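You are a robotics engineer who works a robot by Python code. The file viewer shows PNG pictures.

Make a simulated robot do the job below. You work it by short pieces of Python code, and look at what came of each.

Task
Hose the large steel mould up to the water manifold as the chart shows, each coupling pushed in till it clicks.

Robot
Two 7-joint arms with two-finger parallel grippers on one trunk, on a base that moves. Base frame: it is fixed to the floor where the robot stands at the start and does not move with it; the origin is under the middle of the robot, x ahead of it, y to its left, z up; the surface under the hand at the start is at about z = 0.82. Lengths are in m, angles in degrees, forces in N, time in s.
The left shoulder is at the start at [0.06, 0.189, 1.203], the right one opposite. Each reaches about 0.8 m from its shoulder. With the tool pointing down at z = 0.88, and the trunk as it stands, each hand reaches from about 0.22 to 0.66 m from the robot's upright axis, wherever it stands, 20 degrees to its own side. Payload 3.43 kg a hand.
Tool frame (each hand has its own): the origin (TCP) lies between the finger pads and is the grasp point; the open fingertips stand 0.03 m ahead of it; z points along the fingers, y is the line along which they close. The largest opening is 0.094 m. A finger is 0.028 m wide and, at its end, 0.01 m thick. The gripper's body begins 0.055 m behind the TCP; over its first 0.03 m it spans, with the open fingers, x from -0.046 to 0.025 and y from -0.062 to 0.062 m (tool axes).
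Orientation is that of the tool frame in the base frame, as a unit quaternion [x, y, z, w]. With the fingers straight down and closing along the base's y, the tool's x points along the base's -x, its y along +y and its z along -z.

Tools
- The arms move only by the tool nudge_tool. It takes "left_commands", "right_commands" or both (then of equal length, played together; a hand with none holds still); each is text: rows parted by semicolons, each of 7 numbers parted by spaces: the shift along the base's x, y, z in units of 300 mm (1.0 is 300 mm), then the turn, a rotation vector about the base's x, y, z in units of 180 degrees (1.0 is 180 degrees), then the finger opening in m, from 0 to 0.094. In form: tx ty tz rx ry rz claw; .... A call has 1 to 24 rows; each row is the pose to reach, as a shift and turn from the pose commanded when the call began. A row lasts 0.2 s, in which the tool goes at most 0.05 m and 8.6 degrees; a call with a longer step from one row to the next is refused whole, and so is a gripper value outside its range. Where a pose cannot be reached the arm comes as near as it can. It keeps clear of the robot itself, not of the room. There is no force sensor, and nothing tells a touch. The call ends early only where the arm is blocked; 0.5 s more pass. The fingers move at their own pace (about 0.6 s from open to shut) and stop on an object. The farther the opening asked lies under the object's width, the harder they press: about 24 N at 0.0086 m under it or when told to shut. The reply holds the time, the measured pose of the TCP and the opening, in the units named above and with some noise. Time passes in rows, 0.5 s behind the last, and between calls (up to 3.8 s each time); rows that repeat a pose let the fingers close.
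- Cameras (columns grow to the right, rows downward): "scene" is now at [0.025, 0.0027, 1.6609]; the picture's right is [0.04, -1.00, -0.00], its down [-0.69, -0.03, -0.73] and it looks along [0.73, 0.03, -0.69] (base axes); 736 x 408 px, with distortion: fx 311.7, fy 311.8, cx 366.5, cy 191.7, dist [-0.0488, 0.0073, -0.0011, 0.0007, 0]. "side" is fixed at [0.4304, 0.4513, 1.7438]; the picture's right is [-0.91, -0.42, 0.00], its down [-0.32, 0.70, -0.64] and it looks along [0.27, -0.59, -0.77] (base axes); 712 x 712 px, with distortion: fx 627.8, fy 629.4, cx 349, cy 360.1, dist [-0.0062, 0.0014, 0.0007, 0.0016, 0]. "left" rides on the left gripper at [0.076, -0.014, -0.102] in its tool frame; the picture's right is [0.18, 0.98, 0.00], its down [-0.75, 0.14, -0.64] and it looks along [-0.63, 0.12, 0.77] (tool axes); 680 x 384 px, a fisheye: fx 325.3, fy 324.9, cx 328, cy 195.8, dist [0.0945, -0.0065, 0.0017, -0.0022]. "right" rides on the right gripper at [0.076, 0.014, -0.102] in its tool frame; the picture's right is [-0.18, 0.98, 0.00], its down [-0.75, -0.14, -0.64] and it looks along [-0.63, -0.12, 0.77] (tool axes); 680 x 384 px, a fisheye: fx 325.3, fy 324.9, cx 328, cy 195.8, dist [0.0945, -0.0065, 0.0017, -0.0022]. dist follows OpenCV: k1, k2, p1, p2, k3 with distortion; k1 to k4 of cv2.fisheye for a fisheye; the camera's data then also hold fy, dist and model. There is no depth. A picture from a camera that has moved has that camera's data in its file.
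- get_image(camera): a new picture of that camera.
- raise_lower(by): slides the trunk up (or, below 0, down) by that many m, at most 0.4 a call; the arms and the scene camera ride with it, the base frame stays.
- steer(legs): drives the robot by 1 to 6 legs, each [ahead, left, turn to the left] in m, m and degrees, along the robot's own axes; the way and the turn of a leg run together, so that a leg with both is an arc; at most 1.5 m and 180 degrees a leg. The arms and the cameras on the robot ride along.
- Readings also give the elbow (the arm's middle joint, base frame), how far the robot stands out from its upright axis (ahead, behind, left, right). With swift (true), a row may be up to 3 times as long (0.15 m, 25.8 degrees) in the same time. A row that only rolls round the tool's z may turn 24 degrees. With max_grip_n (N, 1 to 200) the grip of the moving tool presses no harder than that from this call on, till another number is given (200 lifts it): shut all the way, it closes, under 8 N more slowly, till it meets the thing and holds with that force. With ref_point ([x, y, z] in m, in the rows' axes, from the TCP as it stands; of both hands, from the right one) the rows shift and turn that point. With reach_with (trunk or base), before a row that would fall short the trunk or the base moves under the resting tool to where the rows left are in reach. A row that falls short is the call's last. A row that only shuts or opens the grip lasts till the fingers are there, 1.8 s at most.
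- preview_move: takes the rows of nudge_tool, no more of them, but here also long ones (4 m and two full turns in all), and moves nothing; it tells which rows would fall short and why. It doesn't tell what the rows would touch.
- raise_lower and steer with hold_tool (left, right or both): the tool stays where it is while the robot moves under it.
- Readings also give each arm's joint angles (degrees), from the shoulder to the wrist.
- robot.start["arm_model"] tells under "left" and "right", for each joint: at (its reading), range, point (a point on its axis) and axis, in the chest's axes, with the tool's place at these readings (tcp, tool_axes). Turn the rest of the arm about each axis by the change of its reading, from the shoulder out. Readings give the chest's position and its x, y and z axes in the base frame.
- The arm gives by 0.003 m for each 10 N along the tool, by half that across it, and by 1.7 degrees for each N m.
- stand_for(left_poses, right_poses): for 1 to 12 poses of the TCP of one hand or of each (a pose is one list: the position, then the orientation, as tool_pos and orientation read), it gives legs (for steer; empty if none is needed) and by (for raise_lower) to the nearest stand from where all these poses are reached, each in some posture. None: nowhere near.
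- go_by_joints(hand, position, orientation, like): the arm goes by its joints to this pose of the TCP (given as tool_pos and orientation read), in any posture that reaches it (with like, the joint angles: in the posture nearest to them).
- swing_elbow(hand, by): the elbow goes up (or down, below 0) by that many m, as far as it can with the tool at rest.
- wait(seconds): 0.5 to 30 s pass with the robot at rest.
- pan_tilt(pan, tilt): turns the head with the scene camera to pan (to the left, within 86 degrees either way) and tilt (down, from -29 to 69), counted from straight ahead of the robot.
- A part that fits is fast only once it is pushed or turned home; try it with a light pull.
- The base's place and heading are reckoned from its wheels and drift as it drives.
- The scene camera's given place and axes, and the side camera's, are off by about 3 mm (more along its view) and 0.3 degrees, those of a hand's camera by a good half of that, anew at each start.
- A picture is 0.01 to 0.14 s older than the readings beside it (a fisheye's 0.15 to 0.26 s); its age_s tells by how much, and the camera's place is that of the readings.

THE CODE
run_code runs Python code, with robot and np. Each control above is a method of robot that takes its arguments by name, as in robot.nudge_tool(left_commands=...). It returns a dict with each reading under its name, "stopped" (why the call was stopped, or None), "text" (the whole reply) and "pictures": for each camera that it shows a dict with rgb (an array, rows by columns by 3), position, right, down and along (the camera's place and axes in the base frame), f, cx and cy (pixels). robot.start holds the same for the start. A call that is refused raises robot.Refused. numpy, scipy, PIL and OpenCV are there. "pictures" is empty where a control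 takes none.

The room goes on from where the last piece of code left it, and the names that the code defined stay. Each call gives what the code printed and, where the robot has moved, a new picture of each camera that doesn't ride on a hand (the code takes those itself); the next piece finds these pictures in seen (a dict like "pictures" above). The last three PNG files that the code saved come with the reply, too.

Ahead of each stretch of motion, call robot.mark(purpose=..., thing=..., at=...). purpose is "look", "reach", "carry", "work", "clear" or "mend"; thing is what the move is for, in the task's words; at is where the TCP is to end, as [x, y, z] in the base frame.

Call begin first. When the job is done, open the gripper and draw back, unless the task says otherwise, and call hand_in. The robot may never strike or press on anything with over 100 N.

Request:
begin()

```text
The code runs in /workdir/runs/start0.
time_s: 0.0
left_tool_pos: [0.4735, 0.2206, 1.0226]
left_orientation: [0.0, 1.0, 0.0, 0.0]
left_width: 0.0939
left_joint angles: [4.4, 34.3, 9.0, 100.4, 0.0, 36.2, -4.4]
left_elbow: [0.2858, 0.2086, 1.4271]
right_tool_pos: [0.3233, -0.4327, 1.0716]
right_orientation: [0.0, 1.0, 0.0, -0.001]
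right_width: 0.094
right_joint angles: [43.0, 18.6, 13.3, 110.4, 0.0, 37.6, -43.1]
right_elbow: [0.1812, -0.3027, 1.4678]
trunk travel left (down, up): [-0.775, 0.215]
robot x, y, heading: [-0.0008, -0.0009, -0.1]
stands out: [0.518, 0.23, 0.282, 0.495]
chest position: [0.0026, -0.0004, 1.2034]
chest axes: [[1.0, 0.0, -0.0015], [0.0, 1.0, 0.0006], [0.0015, -0.0006, 1.0]]
head pan, tilt: [2.6, 43.4]
at 0 s; pictures: scene, side
```

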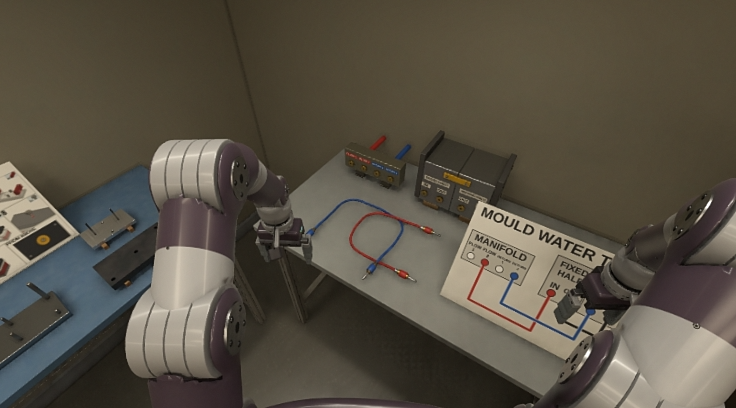

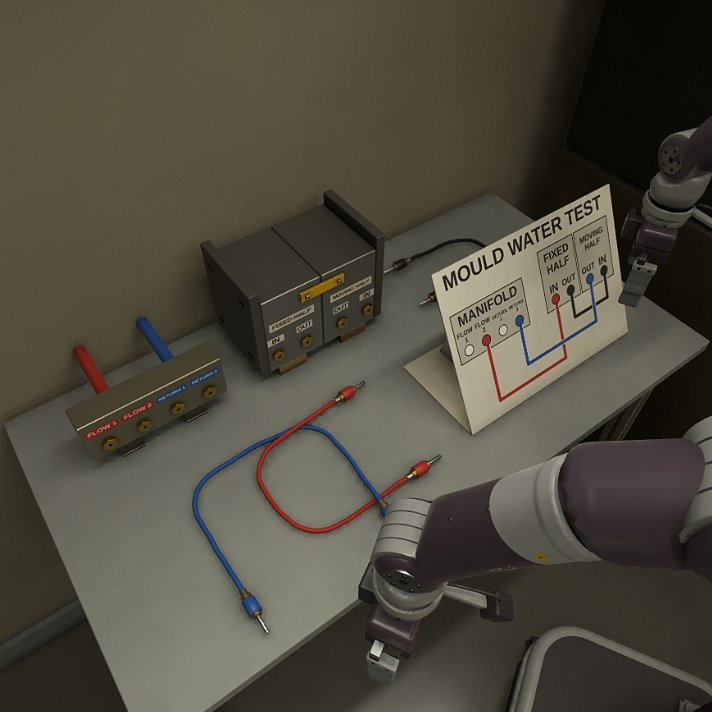

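```python
import cv2, json
from PIL import Image
st=robot.start
print({k:v for k,v in st.items() if k not in('pictures',)})
P0=st['pictures']
for k,p in P0.items():
    print(k,{a:b for a,b in p.items() if a!='rgb'})
def save(im,name):
    Image.fromarray(im).save(name)
def crop(p,x0,y0,x1,y1,s=4,name='c.png',grid=False):
    im=p['rgb'] if isinstance(p,dict) else p
    c=cv2.resize(np.ascontiguousarray(im[y0:y1,x0:x1]),None,fx=s,fy=s,interpolation=cv2.INTER_CUBIC)
    save(c,name); return c
crop(P0['side'],380,170,712,450,4,'a.png')
crop(P0['side'],50,180,400,470,4,'b.png')
crop(P0['scene'],270,110,650,370,4,'c.png')
```

```text
{'stopped': None, 'text': 'time_s: 0.0\nleft_tool_pos: [0.4735, 0.2206, 1.0226]\nleft_orientation: [0.0, 1.0, 0.0, 0.0]\nleft_width: 0.0939\nleft_joint angles: [4.4, 34.3, 9.0, 100.4, 0.0, 36.2, -4.4]\nleft_elbow: [0.2858, 0.2086, 1.4271]\nright_tool_pos: [0.3233, -0.4327, 1.0716]\nright_orientation: [0.0, 1.0, 0.0, -0.001]\nright_width: 0.094\nright_joint angles: [43.0, 18.6, 13.3, 110.4, 0.0, 37.6, -43.1]\nright_elbow: [0.1812, -0.3027, 1.4678]\ntrunk travel left (down, up): [-0.775, 0.215]\nrobot x, y, heading: [-0.0008, -0.0009, -0.1]\nstands out: [0.518, 0.23, 0.282, 0.495]\nchest position: [0.0026, -0.0004, 1.2034]\nchest axes: [[1.0, 0.0, -0.0015], [0.0, 1.0, 0.0006], [0.0015, -0.0006, 1.0]]\nhead pan, tilt: [2.6, 43.4]', 'time_s': 0.0, 'left_tool_pos': [0.4735, 0.2206, 1.0226], 'left_orientation': [0.0, 1.0, 0.0, 0.0], 'left_width': 0.0939, 'left_joint angles': [4.4, 34.3, 9.0, 100.4, 0.0, 36.2, -4.4], 'left_elbow': [0.2858, 0.2086, 1.4271], 'right_tool_pos': [0.3233, -0.4327, 1.0716], 'right_orientation': [0.0, 1.0, 0.0, -0.001], 'right_width': 0.094, 'right_joint angles': [43.0, 18.6, 13.3, 110.4, 0.0, 37.6, -43.1], 'right_elbow': [0.1812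, -0.3027, 1.4678], 'trunk travel left (down, up)': [-0.775, 0.215], 'robot x, y, heading': [-0.0008, -0.0009, -0.1], 'stands out': [0.518, 0.23, 0.282, 0.495], 'chest position': [0.0026, -0.0004, 1.2034], 'chest axes': [[1.0, 0.0, -0.0015], [0.0, 1.0, 0.0006], [0.0015, -0.0006, 1.0]], 'head pan, tilt': [2.6, 43.4], 'arm_model': {'left': {'at': [4.43, 34.31, 9.01, 100.41, -0.02, 36.24, -4.41], 'range': [[-129.0, 129.0], [-18.0, 155.0], [-26.0, 95.0], [2.0, 147.0], [-164.0, 164.0], [-115.0, 55.0], [-172.0, 172.0]], 'point': [[0.0583, 0.1895, -0.0996], [0.0582, 0.1895, 0.0004], [0.1472, 0.1965, 0.1317], [0.2808, 0.207, 0.2236], [0.3598, 0.213, 0.1744], [0.4685, 0.2214, 0.0263], [0.4686, 0.2213, -0.0437]], 'axis': [[-0.0015, 0.0006, 1.0], [-0.0773, 0.997, -0.0007], [-0.0773, 0.997, -0.0007], [-0.0773, 0.997, -0.0007], [-0.591, -0.0453, 0.8054], [-0.077, 0.997, -0.0005], [-0.002, 0.0003, 1.0]], 'slides': [False, False, False, False, False, False, False], 'tcp': [0.4689, 0.2213, -0.1787], 'tool_axes': [[-1.0, 0.0, -0.002], [0.0, 1.0, -0.0003], [0.002, -0.0003, -1.0]]}, 'right': {'at': [43.04, 18.62, 13.33, 110.39, 0.03, 37.63, -43.06], 'range': [[-129.0, 129.0], [-18.0, 155.0], [-26.0, 95.0], [2.0, 147.0], [-164.0, 164.0], [-115.0, 55.0], [-172.0, 172.0]], 'point': [[0.0583, -0.1882, -0.0994], [0.0582, -0.1881, 0.0006], [0.095, -0.2226, 0.1511], [0.1777, -0.3, 0.2677], [0.2365, -0.3548, 0.2204], [0.3188, -0.4316, 0.075], [0.319, -0.4317, 0.005]], 'axis': [[0.0015, -0.0006, -1.0], [0.6825, 0.7309, 0.0006], [0.6825, 0.7309, 0.0006], [0.6825, 0.7309, 0.0006], [0.4477, -0.4175, -0.7907], [0.6828, 0.7306, 0.0009], [0.0021, -0.0007, -1.0]], 'slides': [False, False, False, False, False, False, False], 'tcp': [0.3193, -0.4318, -0.13], 'tool_axes': [[-1.0, 0.0, -0.0021], [0.0, 1.0, -0.0007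], [0.0021, -0.0007, -1.0]]}}}
scene {'position': array([0.025 , 0.0027, 1.6609]), 'right': array([ 4.49e-02, -9.99e-01, -7.00e-04]), 'down': array([-0.687 , -0.0304, -0.726 ]), 'along': array([ 0.7253,  0.0331, -0.6877]), 'f': 311.7, 'cx': 366.5, 'cy': 191.7, 'fy': 311.8, 'dist': array([-0.0488,  0.0073, -0.0011,  0.0007,  0.    ]), 'model': 'radial', 'age_s': 0.036}
right {'position': array([ 0.2455, -0.4173,  1.1732]), 'right': array([1.834e-01, 9.830e-01, 3.000e-04]), 'down': array([ 0.7542, -0.1408,  0.6413]), 'along': array([ 0.6305, -0.1174, -0.7673]), 'f': 325.3, 'cx': 328.0, 'cy': 195.8, 'fy': 324.9, 'dist': array([ 0.0945, -0.0065,  0.0017, -0.0022]), 'model': 'fisheye', 'age_s': 0.226}
left {'position': array([0.3974, 0.2062, 1.1245]), 'right': array([-0.1839,  0.9829,  0.0012]), 'down': array([0.7537, 0.1402, 0.6421]), 'along': array([ 0.631 ,  0.119 , -0.7666]), 'f': 325.3, 'cx': 328.0, 'cy': 195.8, 'fy': 324.9, 'dist': array([ 0.0945, -0.0065,  0.0017, -0.0022]), 'model': 'fisheye', 'age_s': 0.172}
side {'position': array([0.4304, 0.4513, 1.7438]), 'right': array([-0.9092, -0.4164,  0.    ]), 'down': array([-0.3186,  0.6956, -0.644 ]), 'along': array([ 0.2682, -0.5855, -0.765 ]), 'f': 627.8, 'cx': 349.0, 'cy': 360.1, 'fy': 629.4, 'dist': array([-0.0062,  0.0014,  0.0007,  0.0016,  0.    ]), 'model': 'radial', 'age_s': 0.082}
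at 0 s; pictures: a.png, b.png, c.png
```

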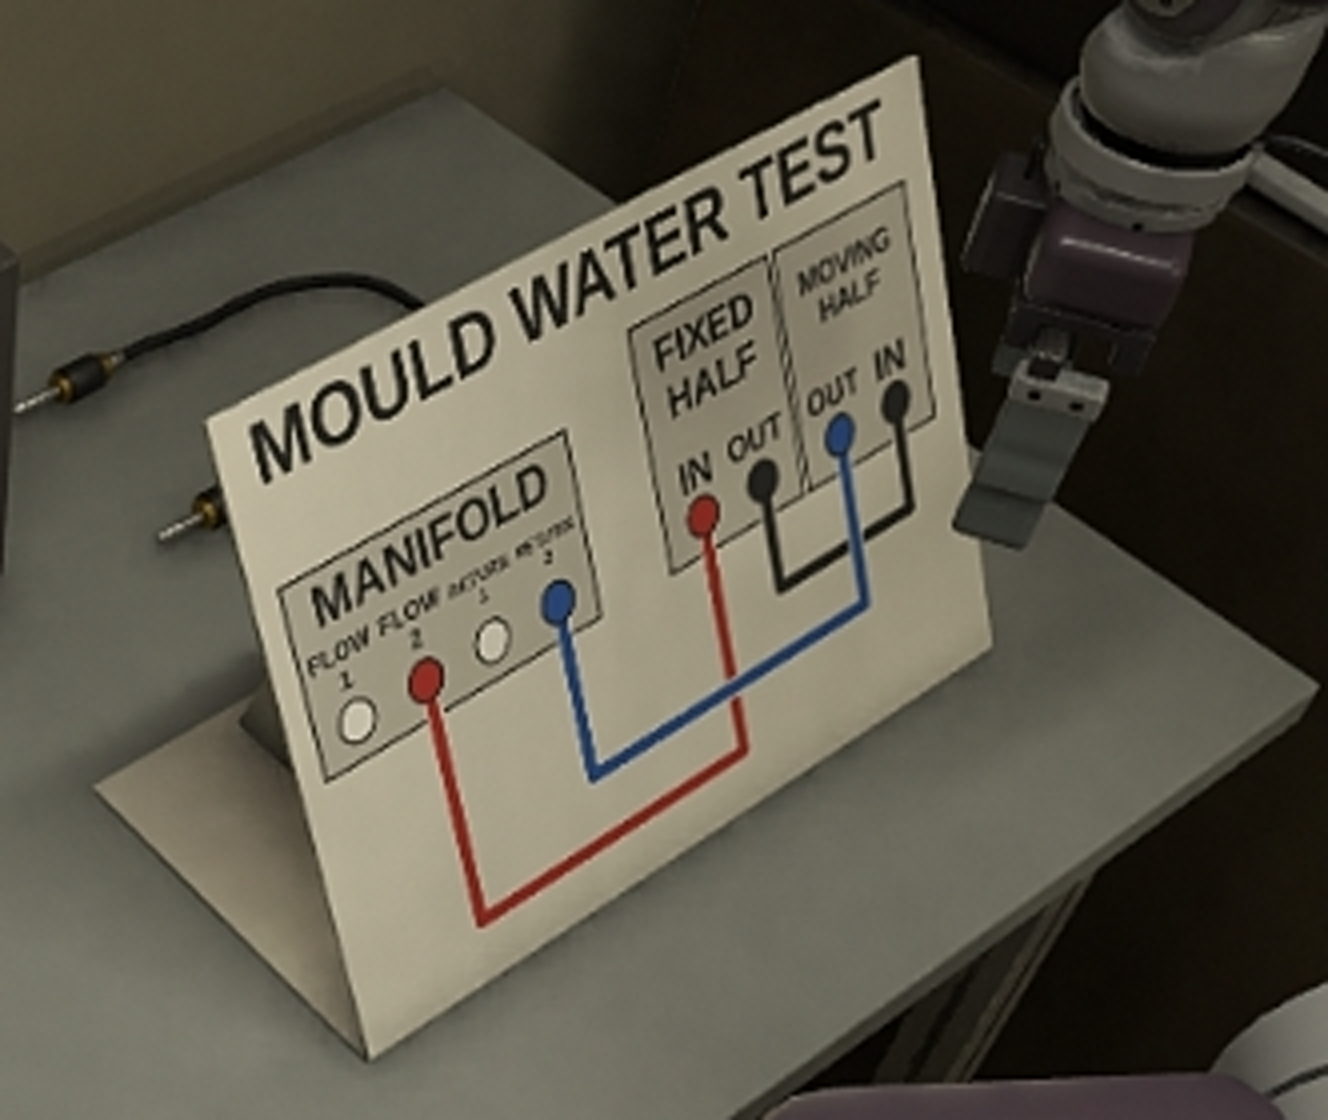

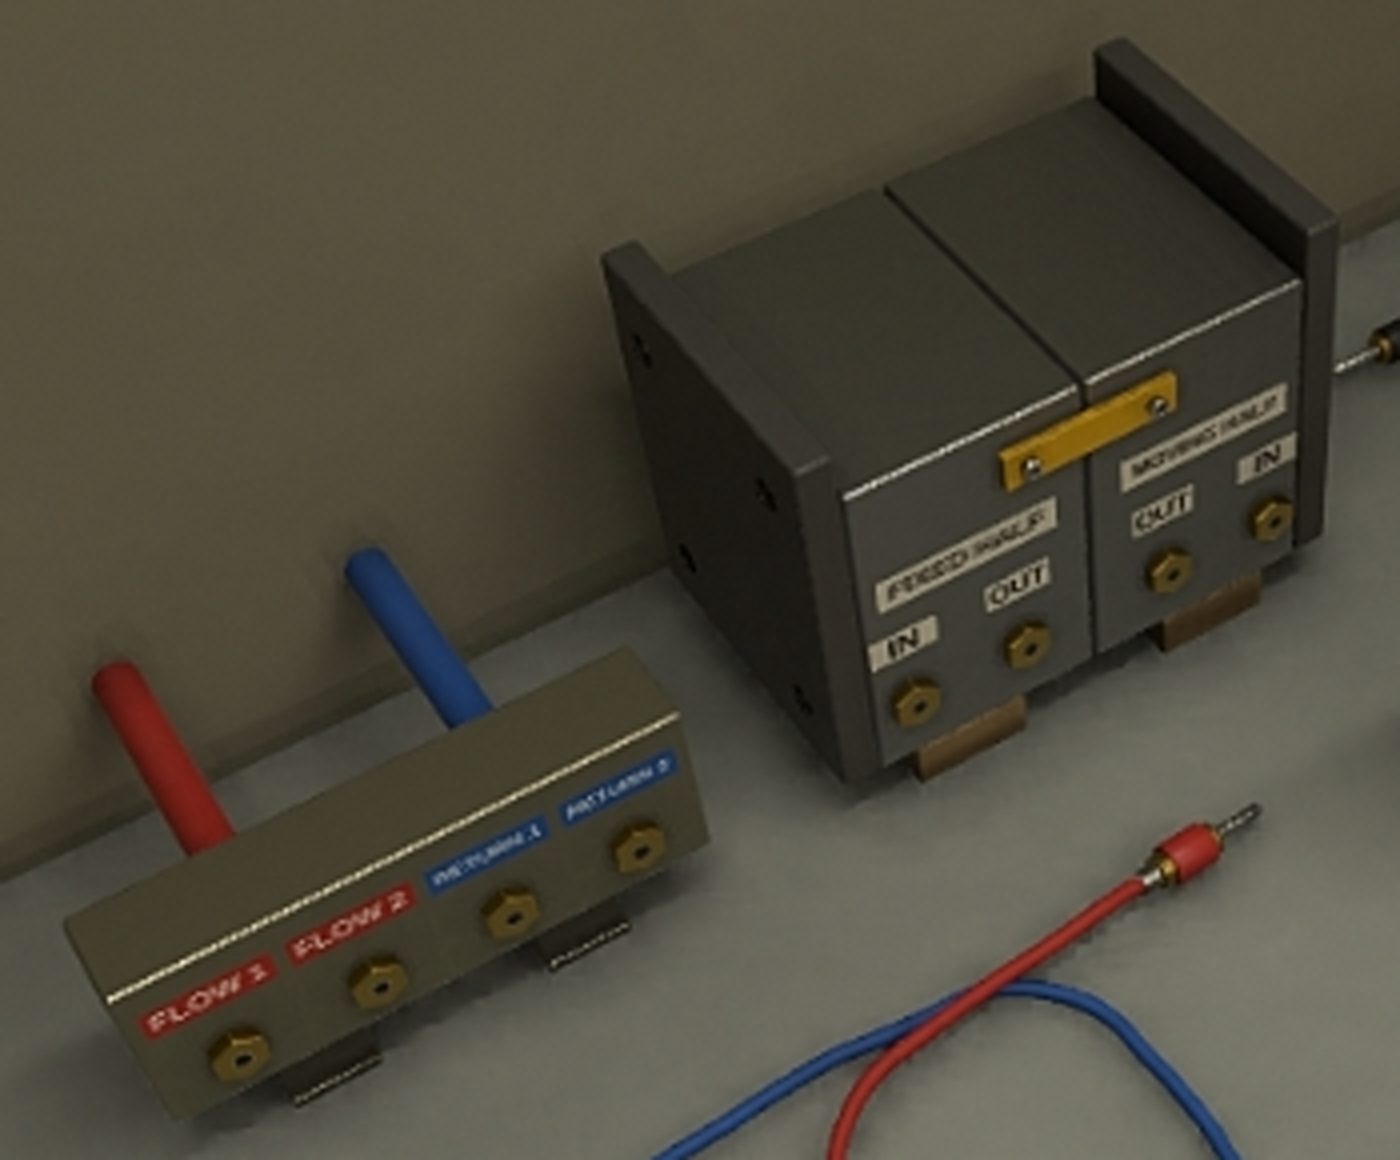

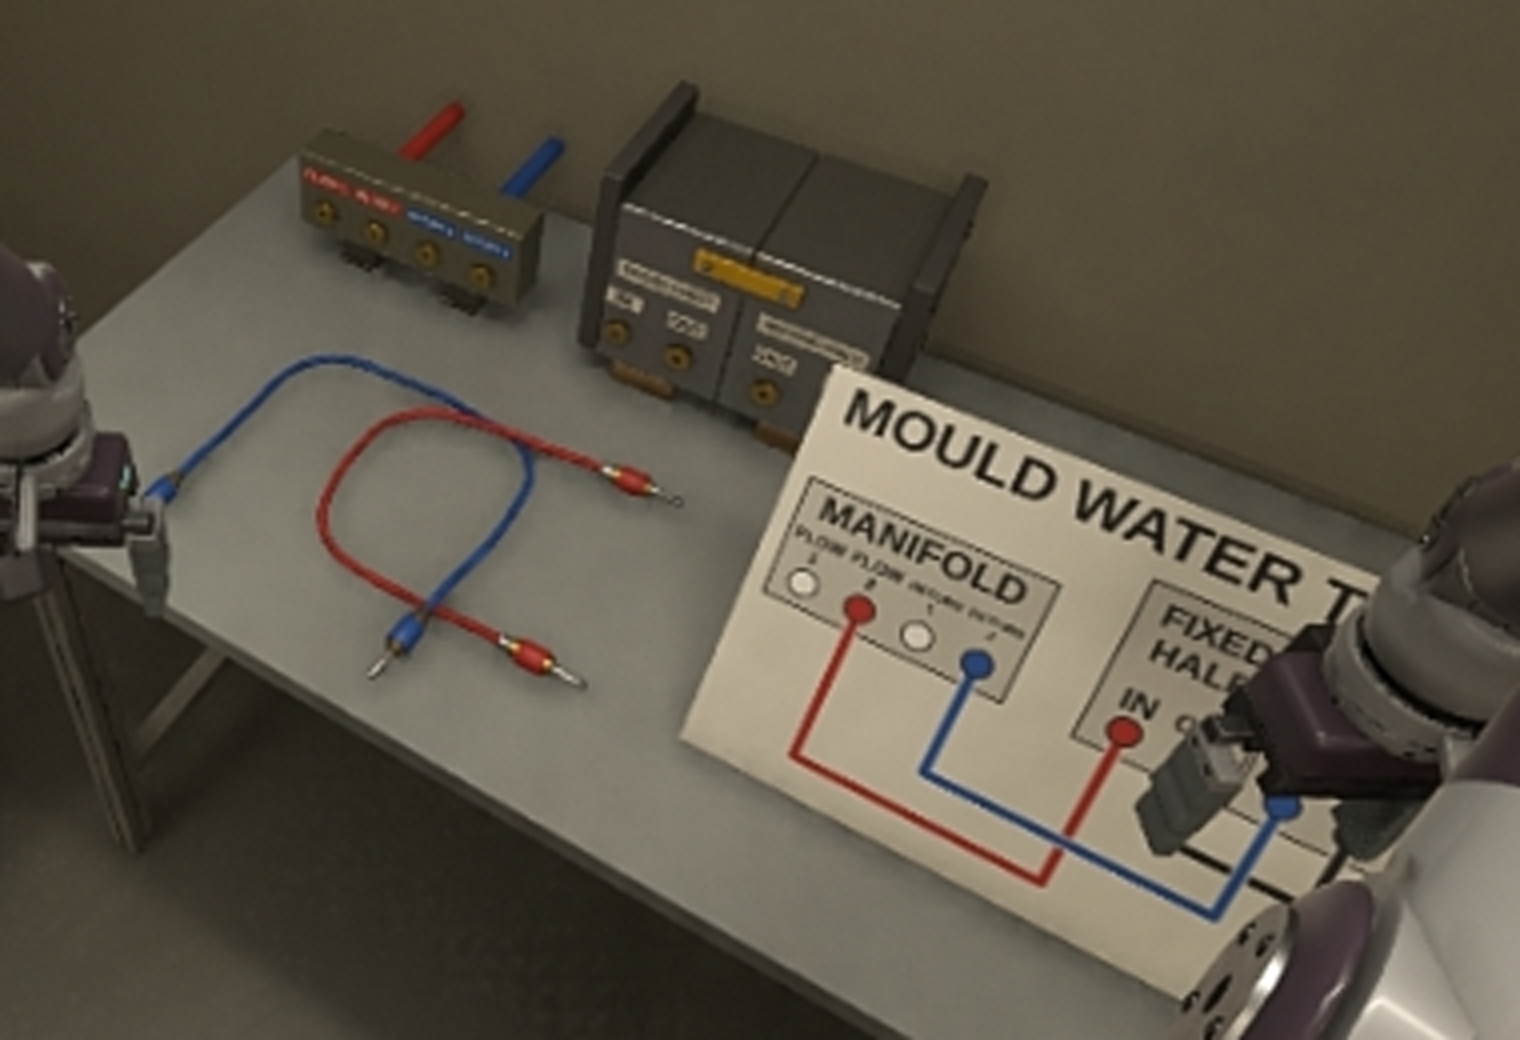

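```python
from scipy.spatial.transform import Rotation as R
np.set_printoptions(precision=4,suppress=True,linewidth=160)
def K(p): return np.array([[p['f'],0,p['cx']],[0,p.get('fy',p['f']),p['cy']],[0,0,1.]])
def Rc(p):
    M=np.array([p['right'],p['down'],p['along']],float).T
    u,s,vt=np.linalg.svd(M); return u@vt
def ray(p,uv):
    a=np.array(uv,float).reshape(-1,1,2)
    if p['model']=='fisheye': n=cv2.fisheye.undistortPoints(a,K(p),np.array(p['dist'],float))
    else: n=cv2.undistortPoints(a,K(p),np.array(p['dist'],float))
    n=n.reshape(-1,2); d=np.c_[n,np.ones(len(n))]@Rc(p).T
    d/=np.linalg.norm(d,axis=1)[:,None]
    return d[0] if np.ndim(uv)==1 else d
def proj(p,X):
    X_=np.array(X,float).reshape(-1,3)
    c=(X_-p['position'])@Rc(p)
    if p['model']=='fisheye':
        r=np.hypot(c[:,0],c[:,1]); th=np.arctan2(r,c[:,2]); k=p['dist']
        td=th*(1+k[0]*th**2+k[1]*th**4+k[2]*th**6+k[3]*th**8)
        s=td/np.maximum(r,1e-12)
        uv=np.c_[p['f']*c[:,0]*s+p['cx'],p['fy']*c[:,1]*s+p['cy']]
    else:
        uv=cv2.projectPoints(c,np.zeros(3),np.zeros(3),K(p),np.array(p['dist'],float))[0].reshape(-1,2)
    return uv[0] if np.ndim(X)==1 else uv
def onz(p,uv,z):
    d=ray(p,uv); return p['position']+d*(z-p['position'][2])/d[2]
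def tri(obs):
    A=np.zeros((3,3));b=np.zeros(3)
    for p,uv in obs:
        d=ray(p,uv);M=np.eye(3)-np.outer(d,d);A+=M;b+=M@p['position']
    X=np.linalg.solve(A,b)
    return X,[np.round(proj(p,X)-np.array(uv),1) for p,uv in obs]
S=P0['side'];C=P0['scene']
def cb(x,y): return (50+(x+.5)/4-.5,180+(y+.5)/4-.5)
def cc(x,y): return (270+(x+.5)/4-.5,110+(y+.5)/4-.5)
def ca(x,y): return (380+(x+.5)/4-.5,170+(y+.5)/4-.5)
pts={'F1':(cb(243,1059),cc(323,213)),'F2':(cb(381,987),cc(374,232)),'R1':(cb(514,918),cc(427,254)),'R2':(cb(643,851),cc(481,276)),
'FI':(cb(919,707),cc(615,332)),'FO':(cb(1030,649),cc(678,357)),'MO':(cb(1171,574),cc(764,392)),
'redA':(cb(1190,851),cc(630,481)),'redAtip':(cb(1257,809),cc(680,501)),
'chartTL':(ca(208,422),cc(835,366)),'chartBL':(ca(370,1058),cc(682,738)),
'mouldTL':(cb(845,497),cc(624,207)),'mouldTR':(cb(1299,282),cc(900,305)),
'redB':((420,468),cc(532,657)),'blueA':((251,606),cc(160,490))}
W={}
for k,(a,b) in pts.items():
    X,e=tri([(S,a),(C,b)]);W[k]=X;print(k,X,e)
save(P0['left']['rgb'],'a.png');save(P0['right']['rgb'],'b.png')
crop(S,170,370,470,660,4,'c.png')
```

```text
F1 [1.0098 0.1131 0.8828] [array([-0.1, -0.6]), array([-0.2,  0.2])]
F2 [0.9806 0.0607 0.8831] [array([-0.2, -1.1]), array([-0.3,  0.4])]
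R1 [0.9518 0.0076 0.881 ] [array([-0.2, -1. ]), array([-0.3,  0.3])]
R2 [ 0.9207 -0.0444  0.882 ] [array([-0.2, -0.9]), array([-0.2,  0.3])]
FI [ 0.8519 -0.166   0.8801] [array([-0.1, -0.4]), array([-0.1,  0.2])]
FO [ 0.8231 -0.2196  0.8786] [array([-0.1, -0.5]), array([-0.2,  0.2])]
MO [ 0.7838 -0.2897  0.8781] [array([-0.1, -0.3]), array([-0.1,  0.1])]
redA [ 0.7207 -0.1751  0.8306] [array([0.2, 0.7]), array([ 0.3, -0.3])]
redAtip [ 0.7058 -0.2168  0.8226] [array([0. , 0.2]), array([ 0.1, -0.1])]
chartTL [ 0.6177 -0.2679  1.0782] [array([0.1, 0.8]), array([ 0.3, -0.4])]
chartBL [ 0.4878 -0.1932  0.8168] [array([0.2, 0.5]), array([ 0.2, -0.2])]
mouldTL [ 0.8706 -0.1598  1.0095] [array([0. , 0.2]), array([ 0.1, -0.1])]
mouldTR [ 0.7535 -0.3629  1.0108] [array([-0.1, -0.4]), array([-0.1,  0.2])]
redB [ 0.5455 -0.0846  0.8279] [array([0.3, 0.8]), array([ 0.3, -0.3])]
blueA [0.6875 0.2278 0.8337] [array([-0.3, -1.1]), array([-0.3,  0.3])]
at 0 s; pictures: a.png, b.png, c.png
```

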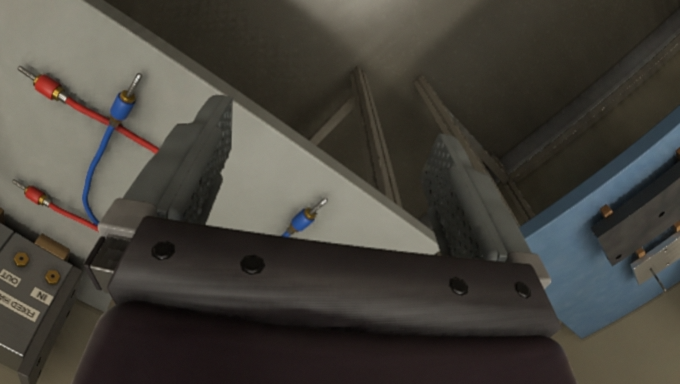

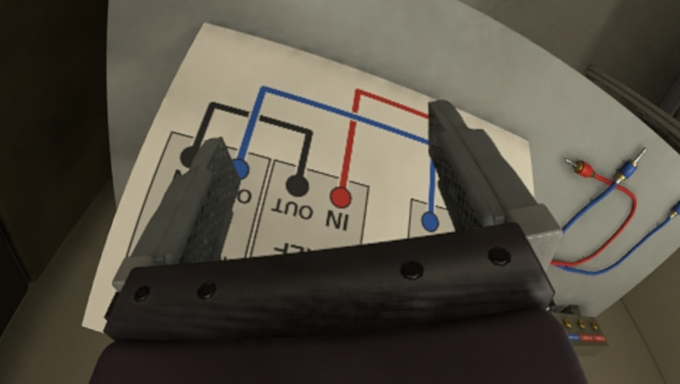

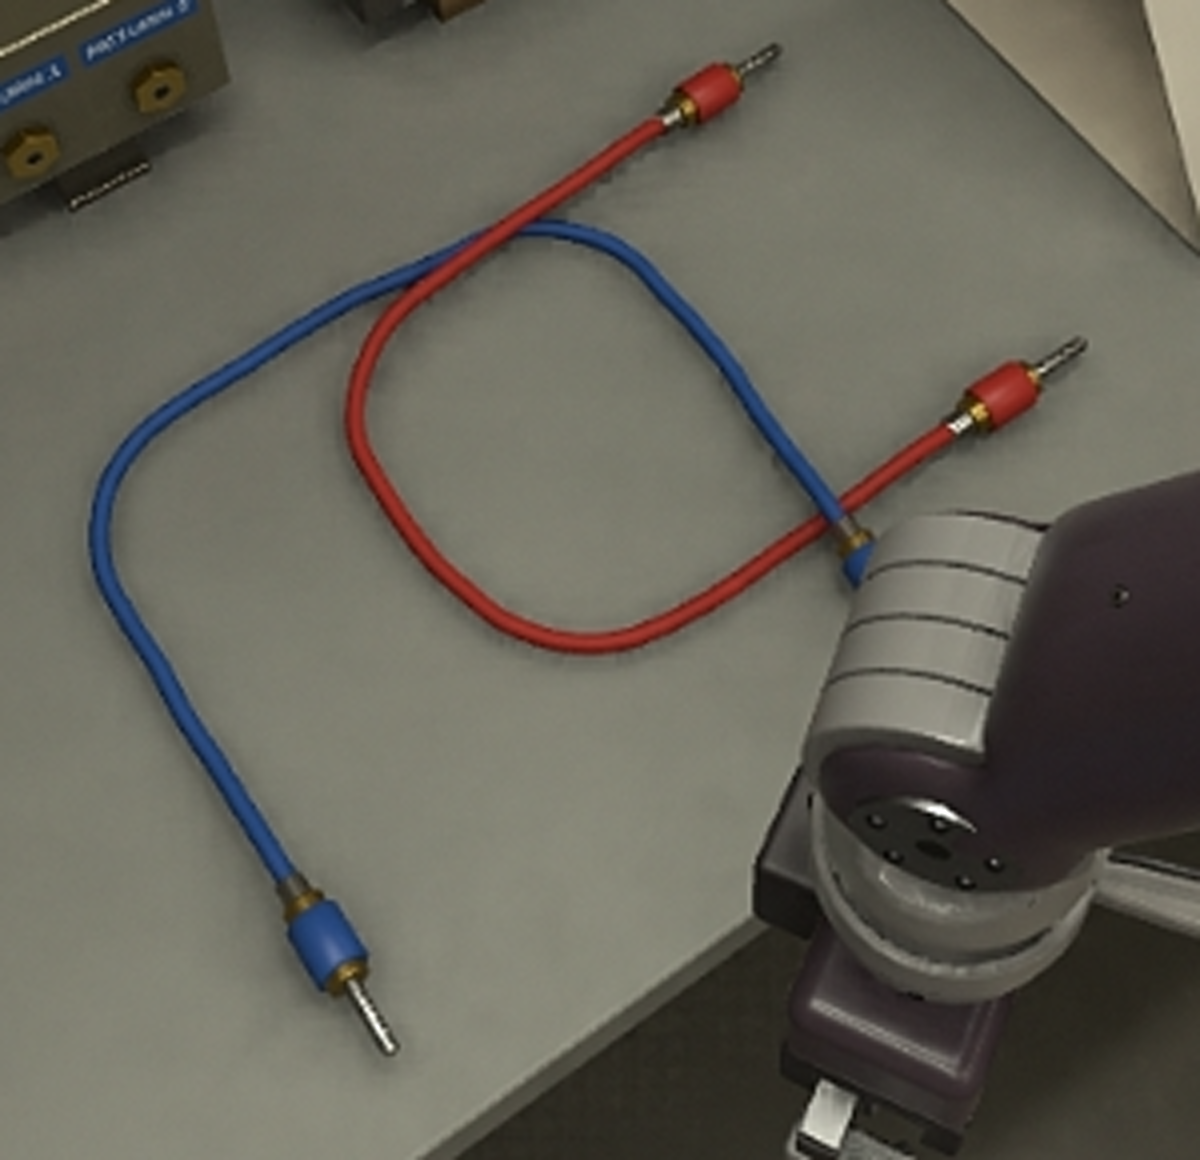

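```python
ang=np.radians(-29.4)
N=np.array([np.cos(ang),np.sin(ang),0]);L=np.array([-np.sin(ang),np.cos(ang),0]);Z=np.array([0,0,1.])
T=np.array([N,L,Z]).T
def tb(X): return np.array(X)@T
def bt(X): return np.array(X)@T.T
for k,X in W.items(): print(k,tb(X))
def ortho(p,z,a0,a1,b0,b1,res=0.001,step=0.1):
    A=np.arange(a1,a0,-res);B=np.arange(b1,b0,-res)
    aa,bb=np.meshgrid(A,B,indexing='ij')
    X=bt(np.c_[aa.ravel(),bb.ravel(),np.full(aa.size,z)])
    uv=proj(p,X).reshape(aa.shape+(2,)).astype(np.float32)
    im=cv2.remap(p['rgb'],uv[...,0],uv[...,1],cv2.INTER_CUBIC)
    im=np.clip(im*1.4,0,255).astype(np.uint8)
    for a in np.arange(np.ceil(a0/step)*step,a1,step):
        y=int(round((a1-a)/res));cv2.line(im,(0,y),(im.shape[1],y),(0,255,255),1);cv2.putText(im,'%.2f'%a,(2,y-2),0,0.45,(255,255,0),1)
    for b in np.arange(np.ceil(b0/step)*step,b1,step):
        x=int(round((b1-b)/res));cv2.line(im,(x,0),(x,im.shape[0]),(0,255,255),1);cv2.putText(im,'%.2f'%b,(x+2,12),0,0.45,(255,255,0),1)
    return im
save(ortho(S,0.825,0.35,1.1,-0.7,0.8),'a.png')
save(ortho(C,0.825,0.35,1.1,-0.7,0.8),'b.png')
for nm,uv in dict(TR=ca(915,57),BR=ca(992,645),BL=ca(370,1058),back=ca(96,790),tabR=ca(1318,686),tabRB=ca(440,90),blk1=ca(80,378),blk1tip=ca(15,408),blk2tip=ca(160,537),blk2=ca(212,508)).items():
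    print(nm,tb(onz(S,uv,0.82)),tb(onz(S,uv,0.83)),tb(onz(S,uv,1.078)))
print('MI',tb(onz(S,cb(1274,521),0.879)))
```

```text
F1 [0.8243 0.5943 0.8828]
F2 [0.8246 0.5342 0.8831]
R1 [0.8255 0.4739 0.881 ]
R2 [0.824  0.4133 0.882 ]
FI [0.8237 0.2736 0.8801]
FO [0.8249 0.2127 0.8786]
MO [0.8251 0.1323 0.8781]
redA [0.7138 0.2013 0.8306]
redAtip [0.7214 0.1576 0.8226]
chartTL [0.6696 0.0699 1.0782]
chartBL [0.5199 0.0711 0.8168]
mouldTL [0.8369 0.2881 1.0095]
mouldTR [0.8347 0.0537 1.0108]
redB [0.5167 0.1941 0.8279]
blueA [0.4871 0.536  0.8337]
TR [ 0.8676 -0.7209  0.82  ] [ 0.8599 -0.7066  0.83  ] [ 0.6681 -0.3508  1.078 ]
BR [ 0.517  -0.3484  0.82  ] [ 0.5131 -0.3381  0.83  ] [ 0.4155 -0.0823  1.078 ]
BL [0.5195 0.0725 0.82  ] [0.5156 0.0782 0.83  ] [0.4173 0.221  1.078 ]
back [0.7074 0.0735 0.82  ] [0.7014 0.0793 0.83  ] [0.5527 0.2218 1.078 ]
tabR [ 0.405  -0.4561  0.82  ] [ 0.4023 -0.4446  0.83  ] [ 0.3348 -0.1599  1.078 ]
tabRB [ 1.0177 -0.4543  0.82  ] [ 1.0083 -0.4428  0.83  ] [ 0.7763 -0.1586  1.078 ]
blk1 [ 0.9405 -0.1052  0.82  ] [ 0.932  -0.0975  0.83  ] [0.7207 0.093  1.078 ]
blk1tip [ 0.9422 -0.0611  0.82  ] [ 0.9337 -0.0539  0.83  ] [0.7219 0.1248 1.078 ]
blk2tip [ 0.8197 -0.0609  0.82  ] [ 0.8125 -0.0537  0.83  ] [0.6336 0.1249 1.078 ]
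blk2 [ 0.8201 -0.0969  0.82  ] [ 0.8129 -0.0893  0.83  ] [0.6339 0.099  1.078 ]
MI [0.823  0.0725 0.879 ]
at 0 s; pictures: a.png, b.png
```

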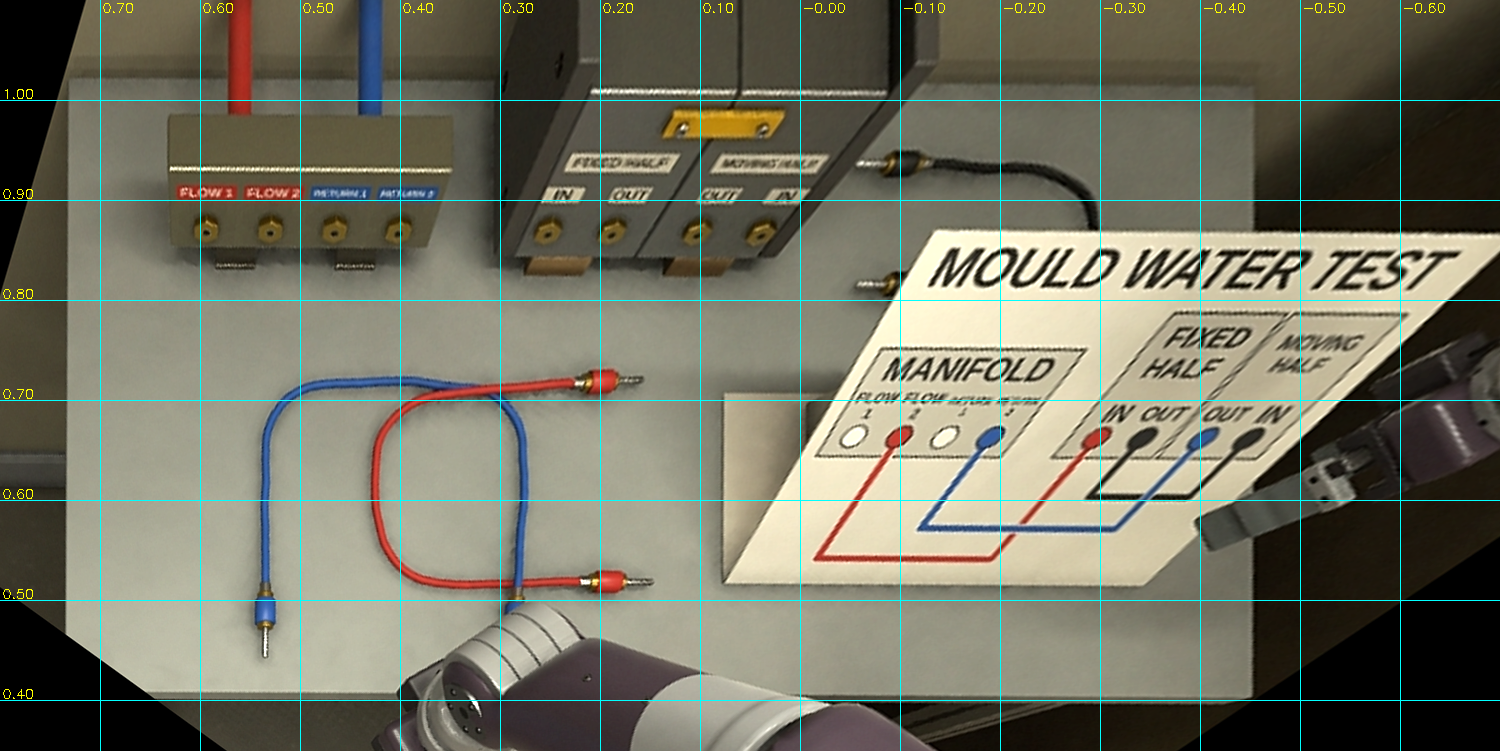

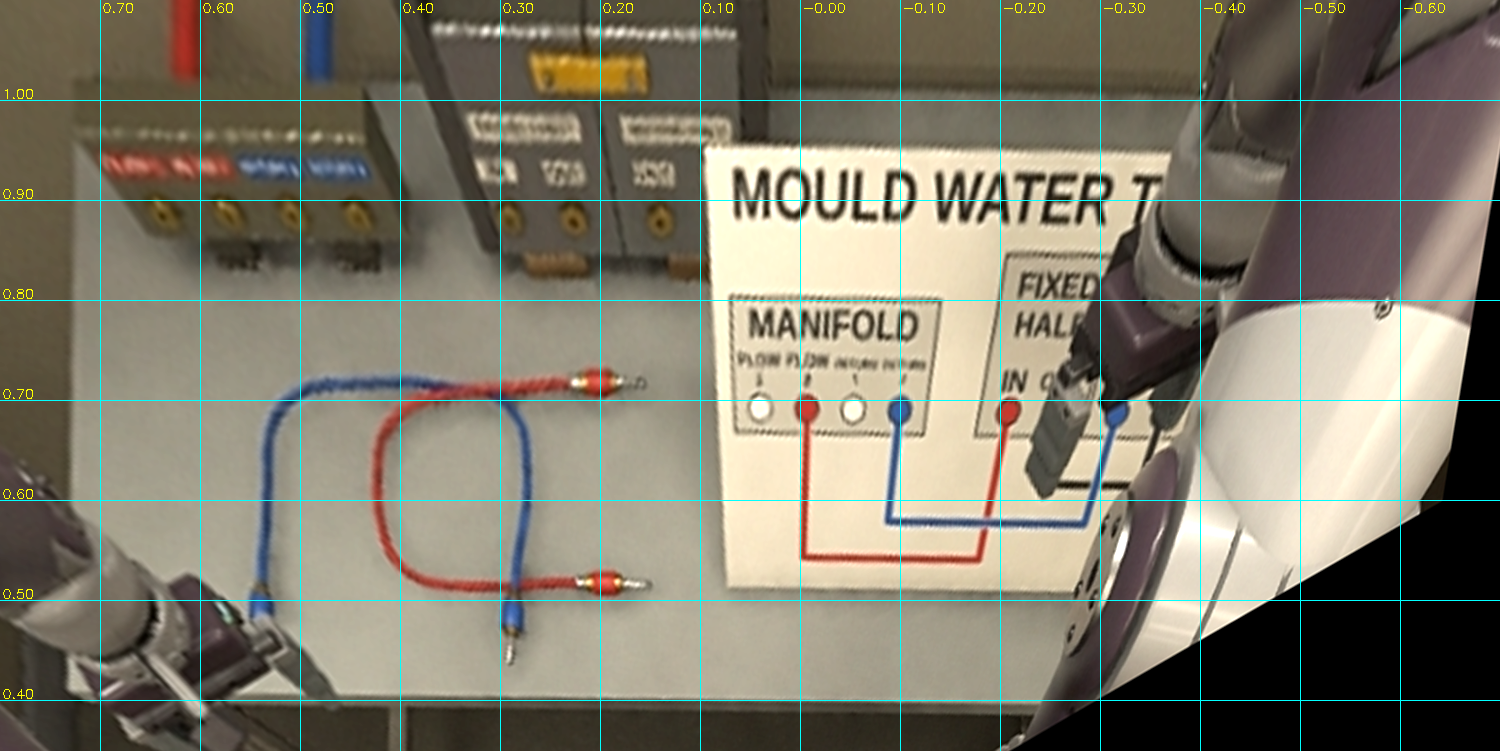

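```python
for z in (0.15,0.2,0.25,0.3,0.35):
    print(z,[onz(S,uv,z)[:2] for uv in [(507,711),(528,650),(560,628),(711,680)]])
print('blue bench',[tb(onz(C,uv,0.82))[:2] for uv in [(130,165),(0,405),(100,305),(160,250)]],[onz(C,uv,0.82)[:2] for uv in [(130,165),(0,405),(100,305),(160,250)]])
AM=st['arm_model']
def fk(hand,q):
    m=AM[hand];Rm=np.eye(3);t=np.zeros(3);P=[];A=[]
    for i in range(7):
        p=np.array(m['point'][i]);a=np.array(m['axis'][i]);a=a/np.linalg.norm(a)
        P.append(Rm@p+t);A.append(Rm@a)
        Ri=R.from_rotvec(a*np.radians(q[i]-m['at'][i])).as_matrix()
        t=Rm@(p-Ri@p)+t;Rm=Rm@Ri
    return Rm@np.array(m['tcp'])+t,Rm@np.array(m['tool_axes']).T,np.array(P),np.array(A)
print(fk('left',AM['left']['at']))
def bright(im,g=0.6): return (255*(im/255.)**g).astype(np.uint8)
crop(bright(S['rgb']),340,420,712,712,4,'a.png')
crop(bright(S['rgb']),560,60,712,340,4,'b.png')
crop(bright(C['rgb']),0,0,736,408,2,'c.png')
```

```text
0.15 [array([0.235 , 0.0227]), array([ 0.2242, -0.1249]), array([ 0.1658, -0.2073]), array([-0.1787, -0.2373])]
0.2 [array([0.2411, 0.0361]), array([ 0.2307, -0.1068]), array([ 0.1741, -0.1866]), array([-0.1596, -0.2157])]
0.25 [array([0.2472, 0.0496]), array([ 0.2371, -0.0887]), array([ 0.1824, -0.166 ]), array([-0.1405, -0.1941])]
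0.3 [array([0.2534, 0.063 ]), array([ 0.2436, -0.0707]), array([ 0.1907, -0.1453]), array([-0.1213, -0.1725])]
0.35 [array([0.2595, 0.0765]), array([ 0.2501, -0.0526]), array([ 0.199 , -0.1246]), array([-0.1022, -0.1509])]
blue bench [array([0.3615, 1.47  ]), array([-0.3167,  0.8343]), array([-0.0485,  0.8911]), array([0.1668, 0.921 ])] [array([1.0366, 1.1032]), array([0.1336, 0.8823]), array([0.3952, 0.8002]), array([0.5975, 0.7205])]
(array([ 0.4689,  0.2213, -0.1787]), array([[-1.    ,  0.    ,  0.002 ],
       [ 0.    ,  1.    , -0.0003],
       [-0.002 , -0.0003, -1.    ]]), array([[ 0.0583,  0.1895, -0.0996],
       [ 0.0582,  0.1895,  0.0004],
       [ 0.1472,  0.1965,  0.1317],
       [ 0.2808,  0.207 ,  0.2236],
       [ 0.3598,  0.213 ,  0.1744],
       [ 0.4685,  0.2214,  0.0263],
       [ 0.4686,  0.2213, -0.0437]]), array([[-0.0015,  0.0006,  1.    ],
       [-0.0773,  0.997 , -0.0007],
       [-0.0773,  0.997 , -0.0007],
       [-0.0773,  0.997 , -0.0007],
       [-0.591 , -0.0453,  0.8054],
       [-0.077 ,  0.997 , -0.0005],
       [-0.002 ,  0.0003,  1.    ]]))
at 0 s; pictures: a.png, b.png, c.png
```

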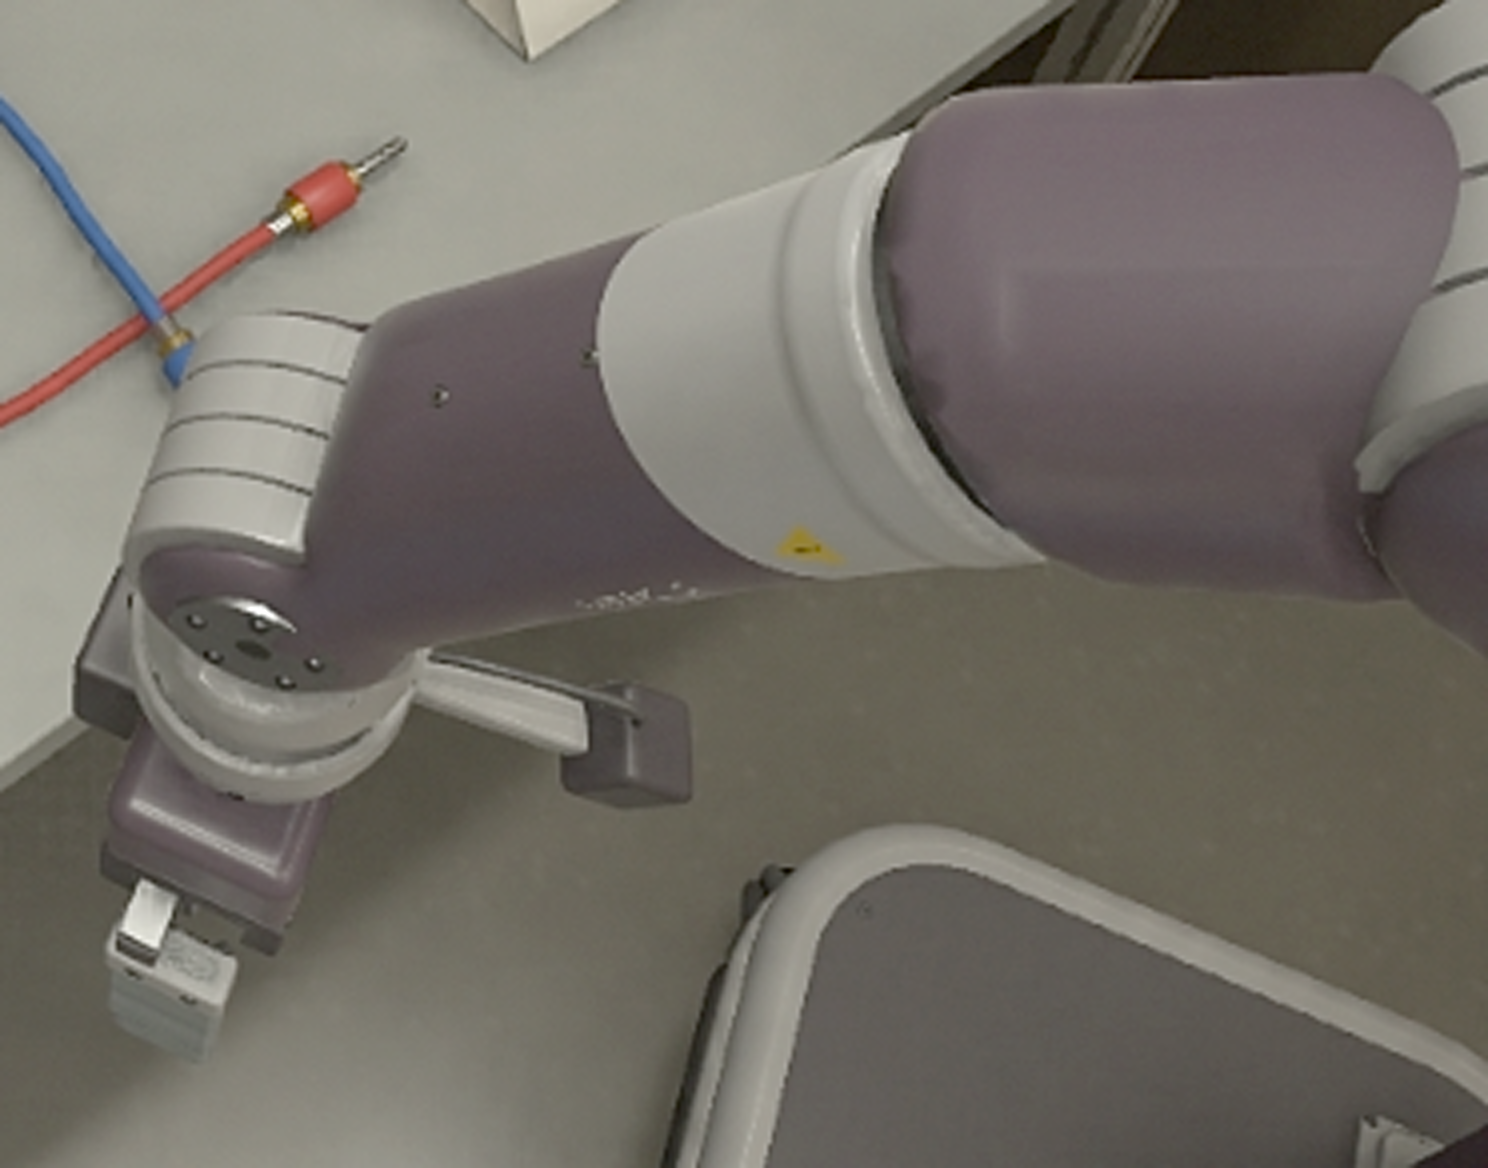

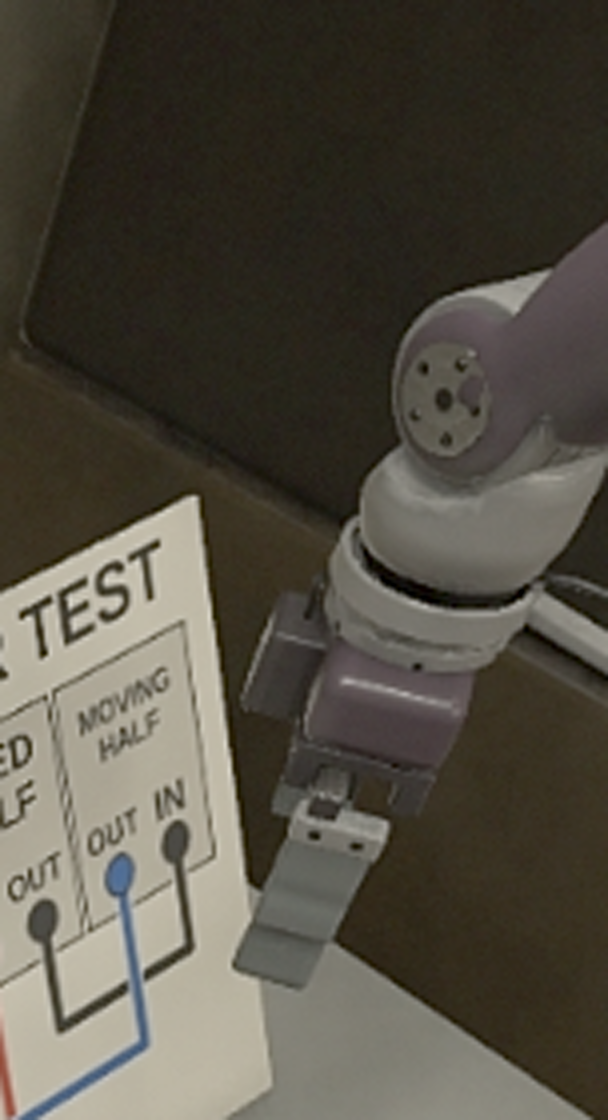

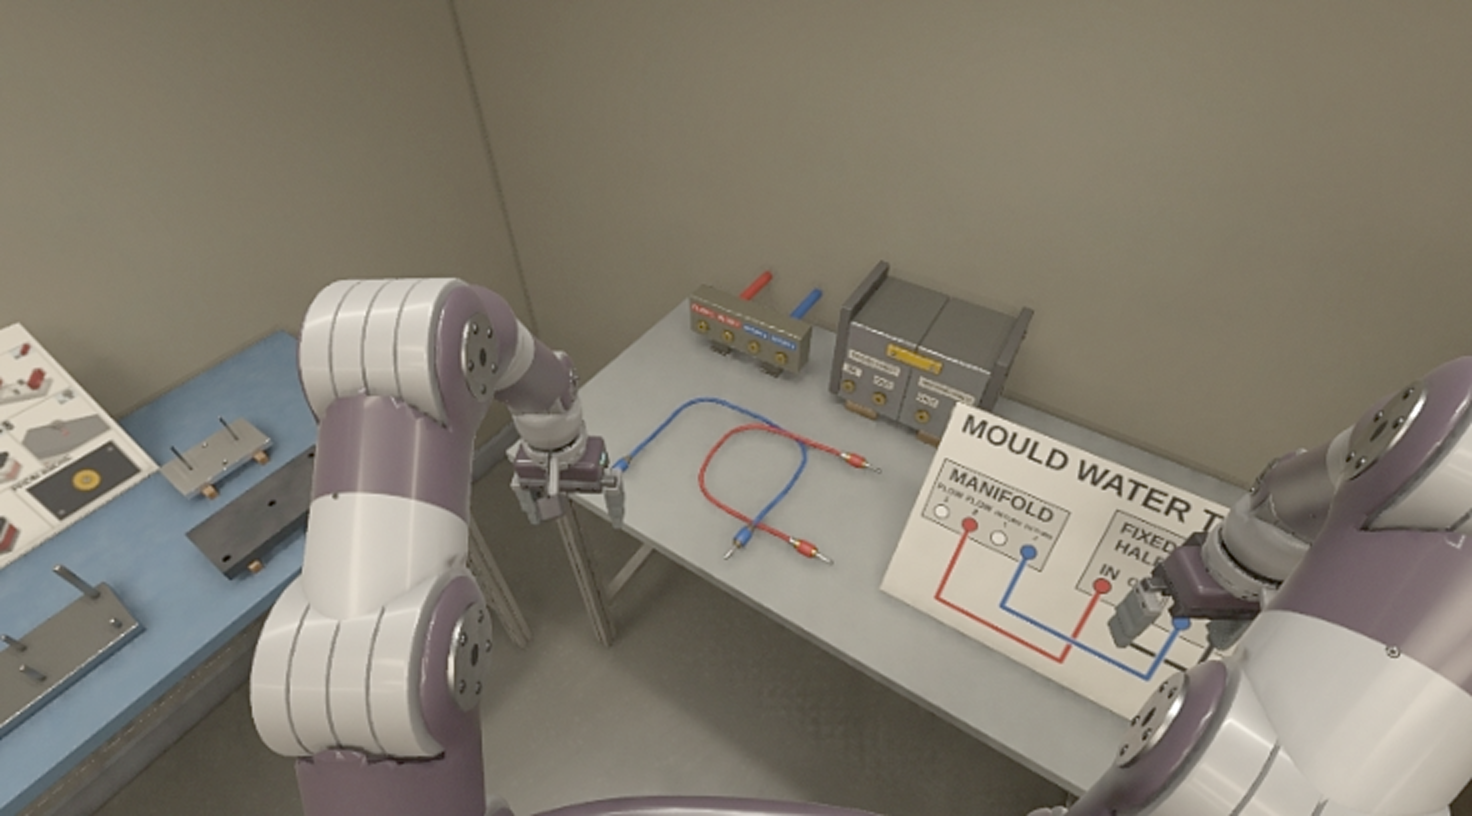

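```python
from scipy.optimize import least_squares
TH=24.
def toolR(yaw,th=TH,roll=0.,pitch=0.):
    "table-frame tool orientation for a plug pointing at heading yaw (deg from +a)"
    t=np.radians(th)
    d=np.array([1.,0,0]);z=-np.cos(t)*Z+np.sin(t)*d;x=-np.cos(t)*d-np.sin(t)*Z
    M=np.array([x,np.cross(z,x),z]).T
    return R.from_euler('z',yaw,degrees=True).as_matrix()@R.from_euler('y',pitch,degrees=True).as_matrix()@R.from_euler('x',-roll,degrees=True).as_matrix()@M
PC=np.array([0.0,0,0.0265])
def ik(hand,pos,Rm,stand,fe=None,q0=None,chz=1.2034):
    Rs=R.from_euler('z',stand[2],degrees=True).as_matrix()
    p=Rs.T@(np.array(pos)-np.array([stand[0]+0.0026,stand[1],chz]));Rt=Rs.T@Rm
    rg=np.array(AM[hand]['range'])
    def f(q):
        t,M,P,A=fk(hand,q)
        r=[(t-p)*1000,R.from_matrix(M@Rt.T).as_rotvec()*300]
        el=np.degrees(np.arcsin(abs(A[4][2])))
        r.append([(el-fe)*0.05 if fe is not None else (q[2]-15)*0.01])
        return np.concatenate(r)
    s=least_squares(f,np.clip(q0 if q0 is not None else AM[hand]['at'],rg[:,0]+1,rg[:,1]-1),bounds=(rg[:,0],rg[:,1]))
    return s.x,np.linalg.norm(s.fun[:6])
stand=(0.22,0.22,0)
for nm,c,yaw,roll,j7 in [('blueA',(0.487,0.536,0.831),180,0,150),('R2',(0.807,0.413,0.88),0,0,0),('redA',(0.714,0.2,0.831),-90,0,-60),('F2',(0.807,0.534,0.88),0,0,0),('blueB',(0.487,0.285,0.831),-180,0,-150),('MO',(0.807,0.132,0.88),0,10,0),('redB',(0.517,0.194,0.831),-90,0,-60),('FI',(0.807,0.2736,0.88),0,0,0)]:
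    for dz in (0,0.08):
        M=toolR(yaw,roll=roll);q0=np.array(AM['left']['at']);q0[6]=j7
        q,e=ik('left',np.array(c)+[0,0,dz]-M@PC,M,stand,q0=q0)
        print(nm,dz,np.round(q),round(e,2))
```

```text
blueA 0 [ 23.  30.  63.  75. -16.  36. 172.] 0.01
blueA 0.08 [ 23.  29.  36. 103. -16.  36. 172.] 0.01
R2 0 [   0.   54.   15.   87. -161.   -1.  161.] 0.0
R2 0.08 [ 0. 42. 15. 91.  1.  9. -1.] 0.0
redA 0 [ -15.   63.   15.   77.   54.   29. -124.] 0.0
redA 0.08 [ -15.   51.   15.   84.   47.   33. -115.] 0.0
F2 0 [ 16.  56.  15.  82.  53.   8. -68.] 0.0
F2 0.08 [ 16.  44.  15.  85.  27.  14. -41.] 0.0
blueB 0 [ -23.   29.   64.   75.   16.   36. -172.] 0.01
blueB 0.08 [ -23.   29.   36.  103.   16.   36. -172.] 0.01
MO 0 [-29.  62.  15.  66. -16.  12.  46.] 0.0
MO 0.08 [-29.  51.  15.  70. -11.  19.  41.] 0.0
redB 0 [ -27.   21.   71.   84.  110.   23. -172.] 0.01
redB 0.08 [ -27.   21.   43.  113.  110.   23. -172.] 0.0
FI 0 [-17.  56.  15.  80. -51.   9.  67.] 0.0
FI 0.08 [-17.  44.  15.  84. -28.  15.  43.] 0.0
at 0 s; pictures: none, as the robot has not moved
```

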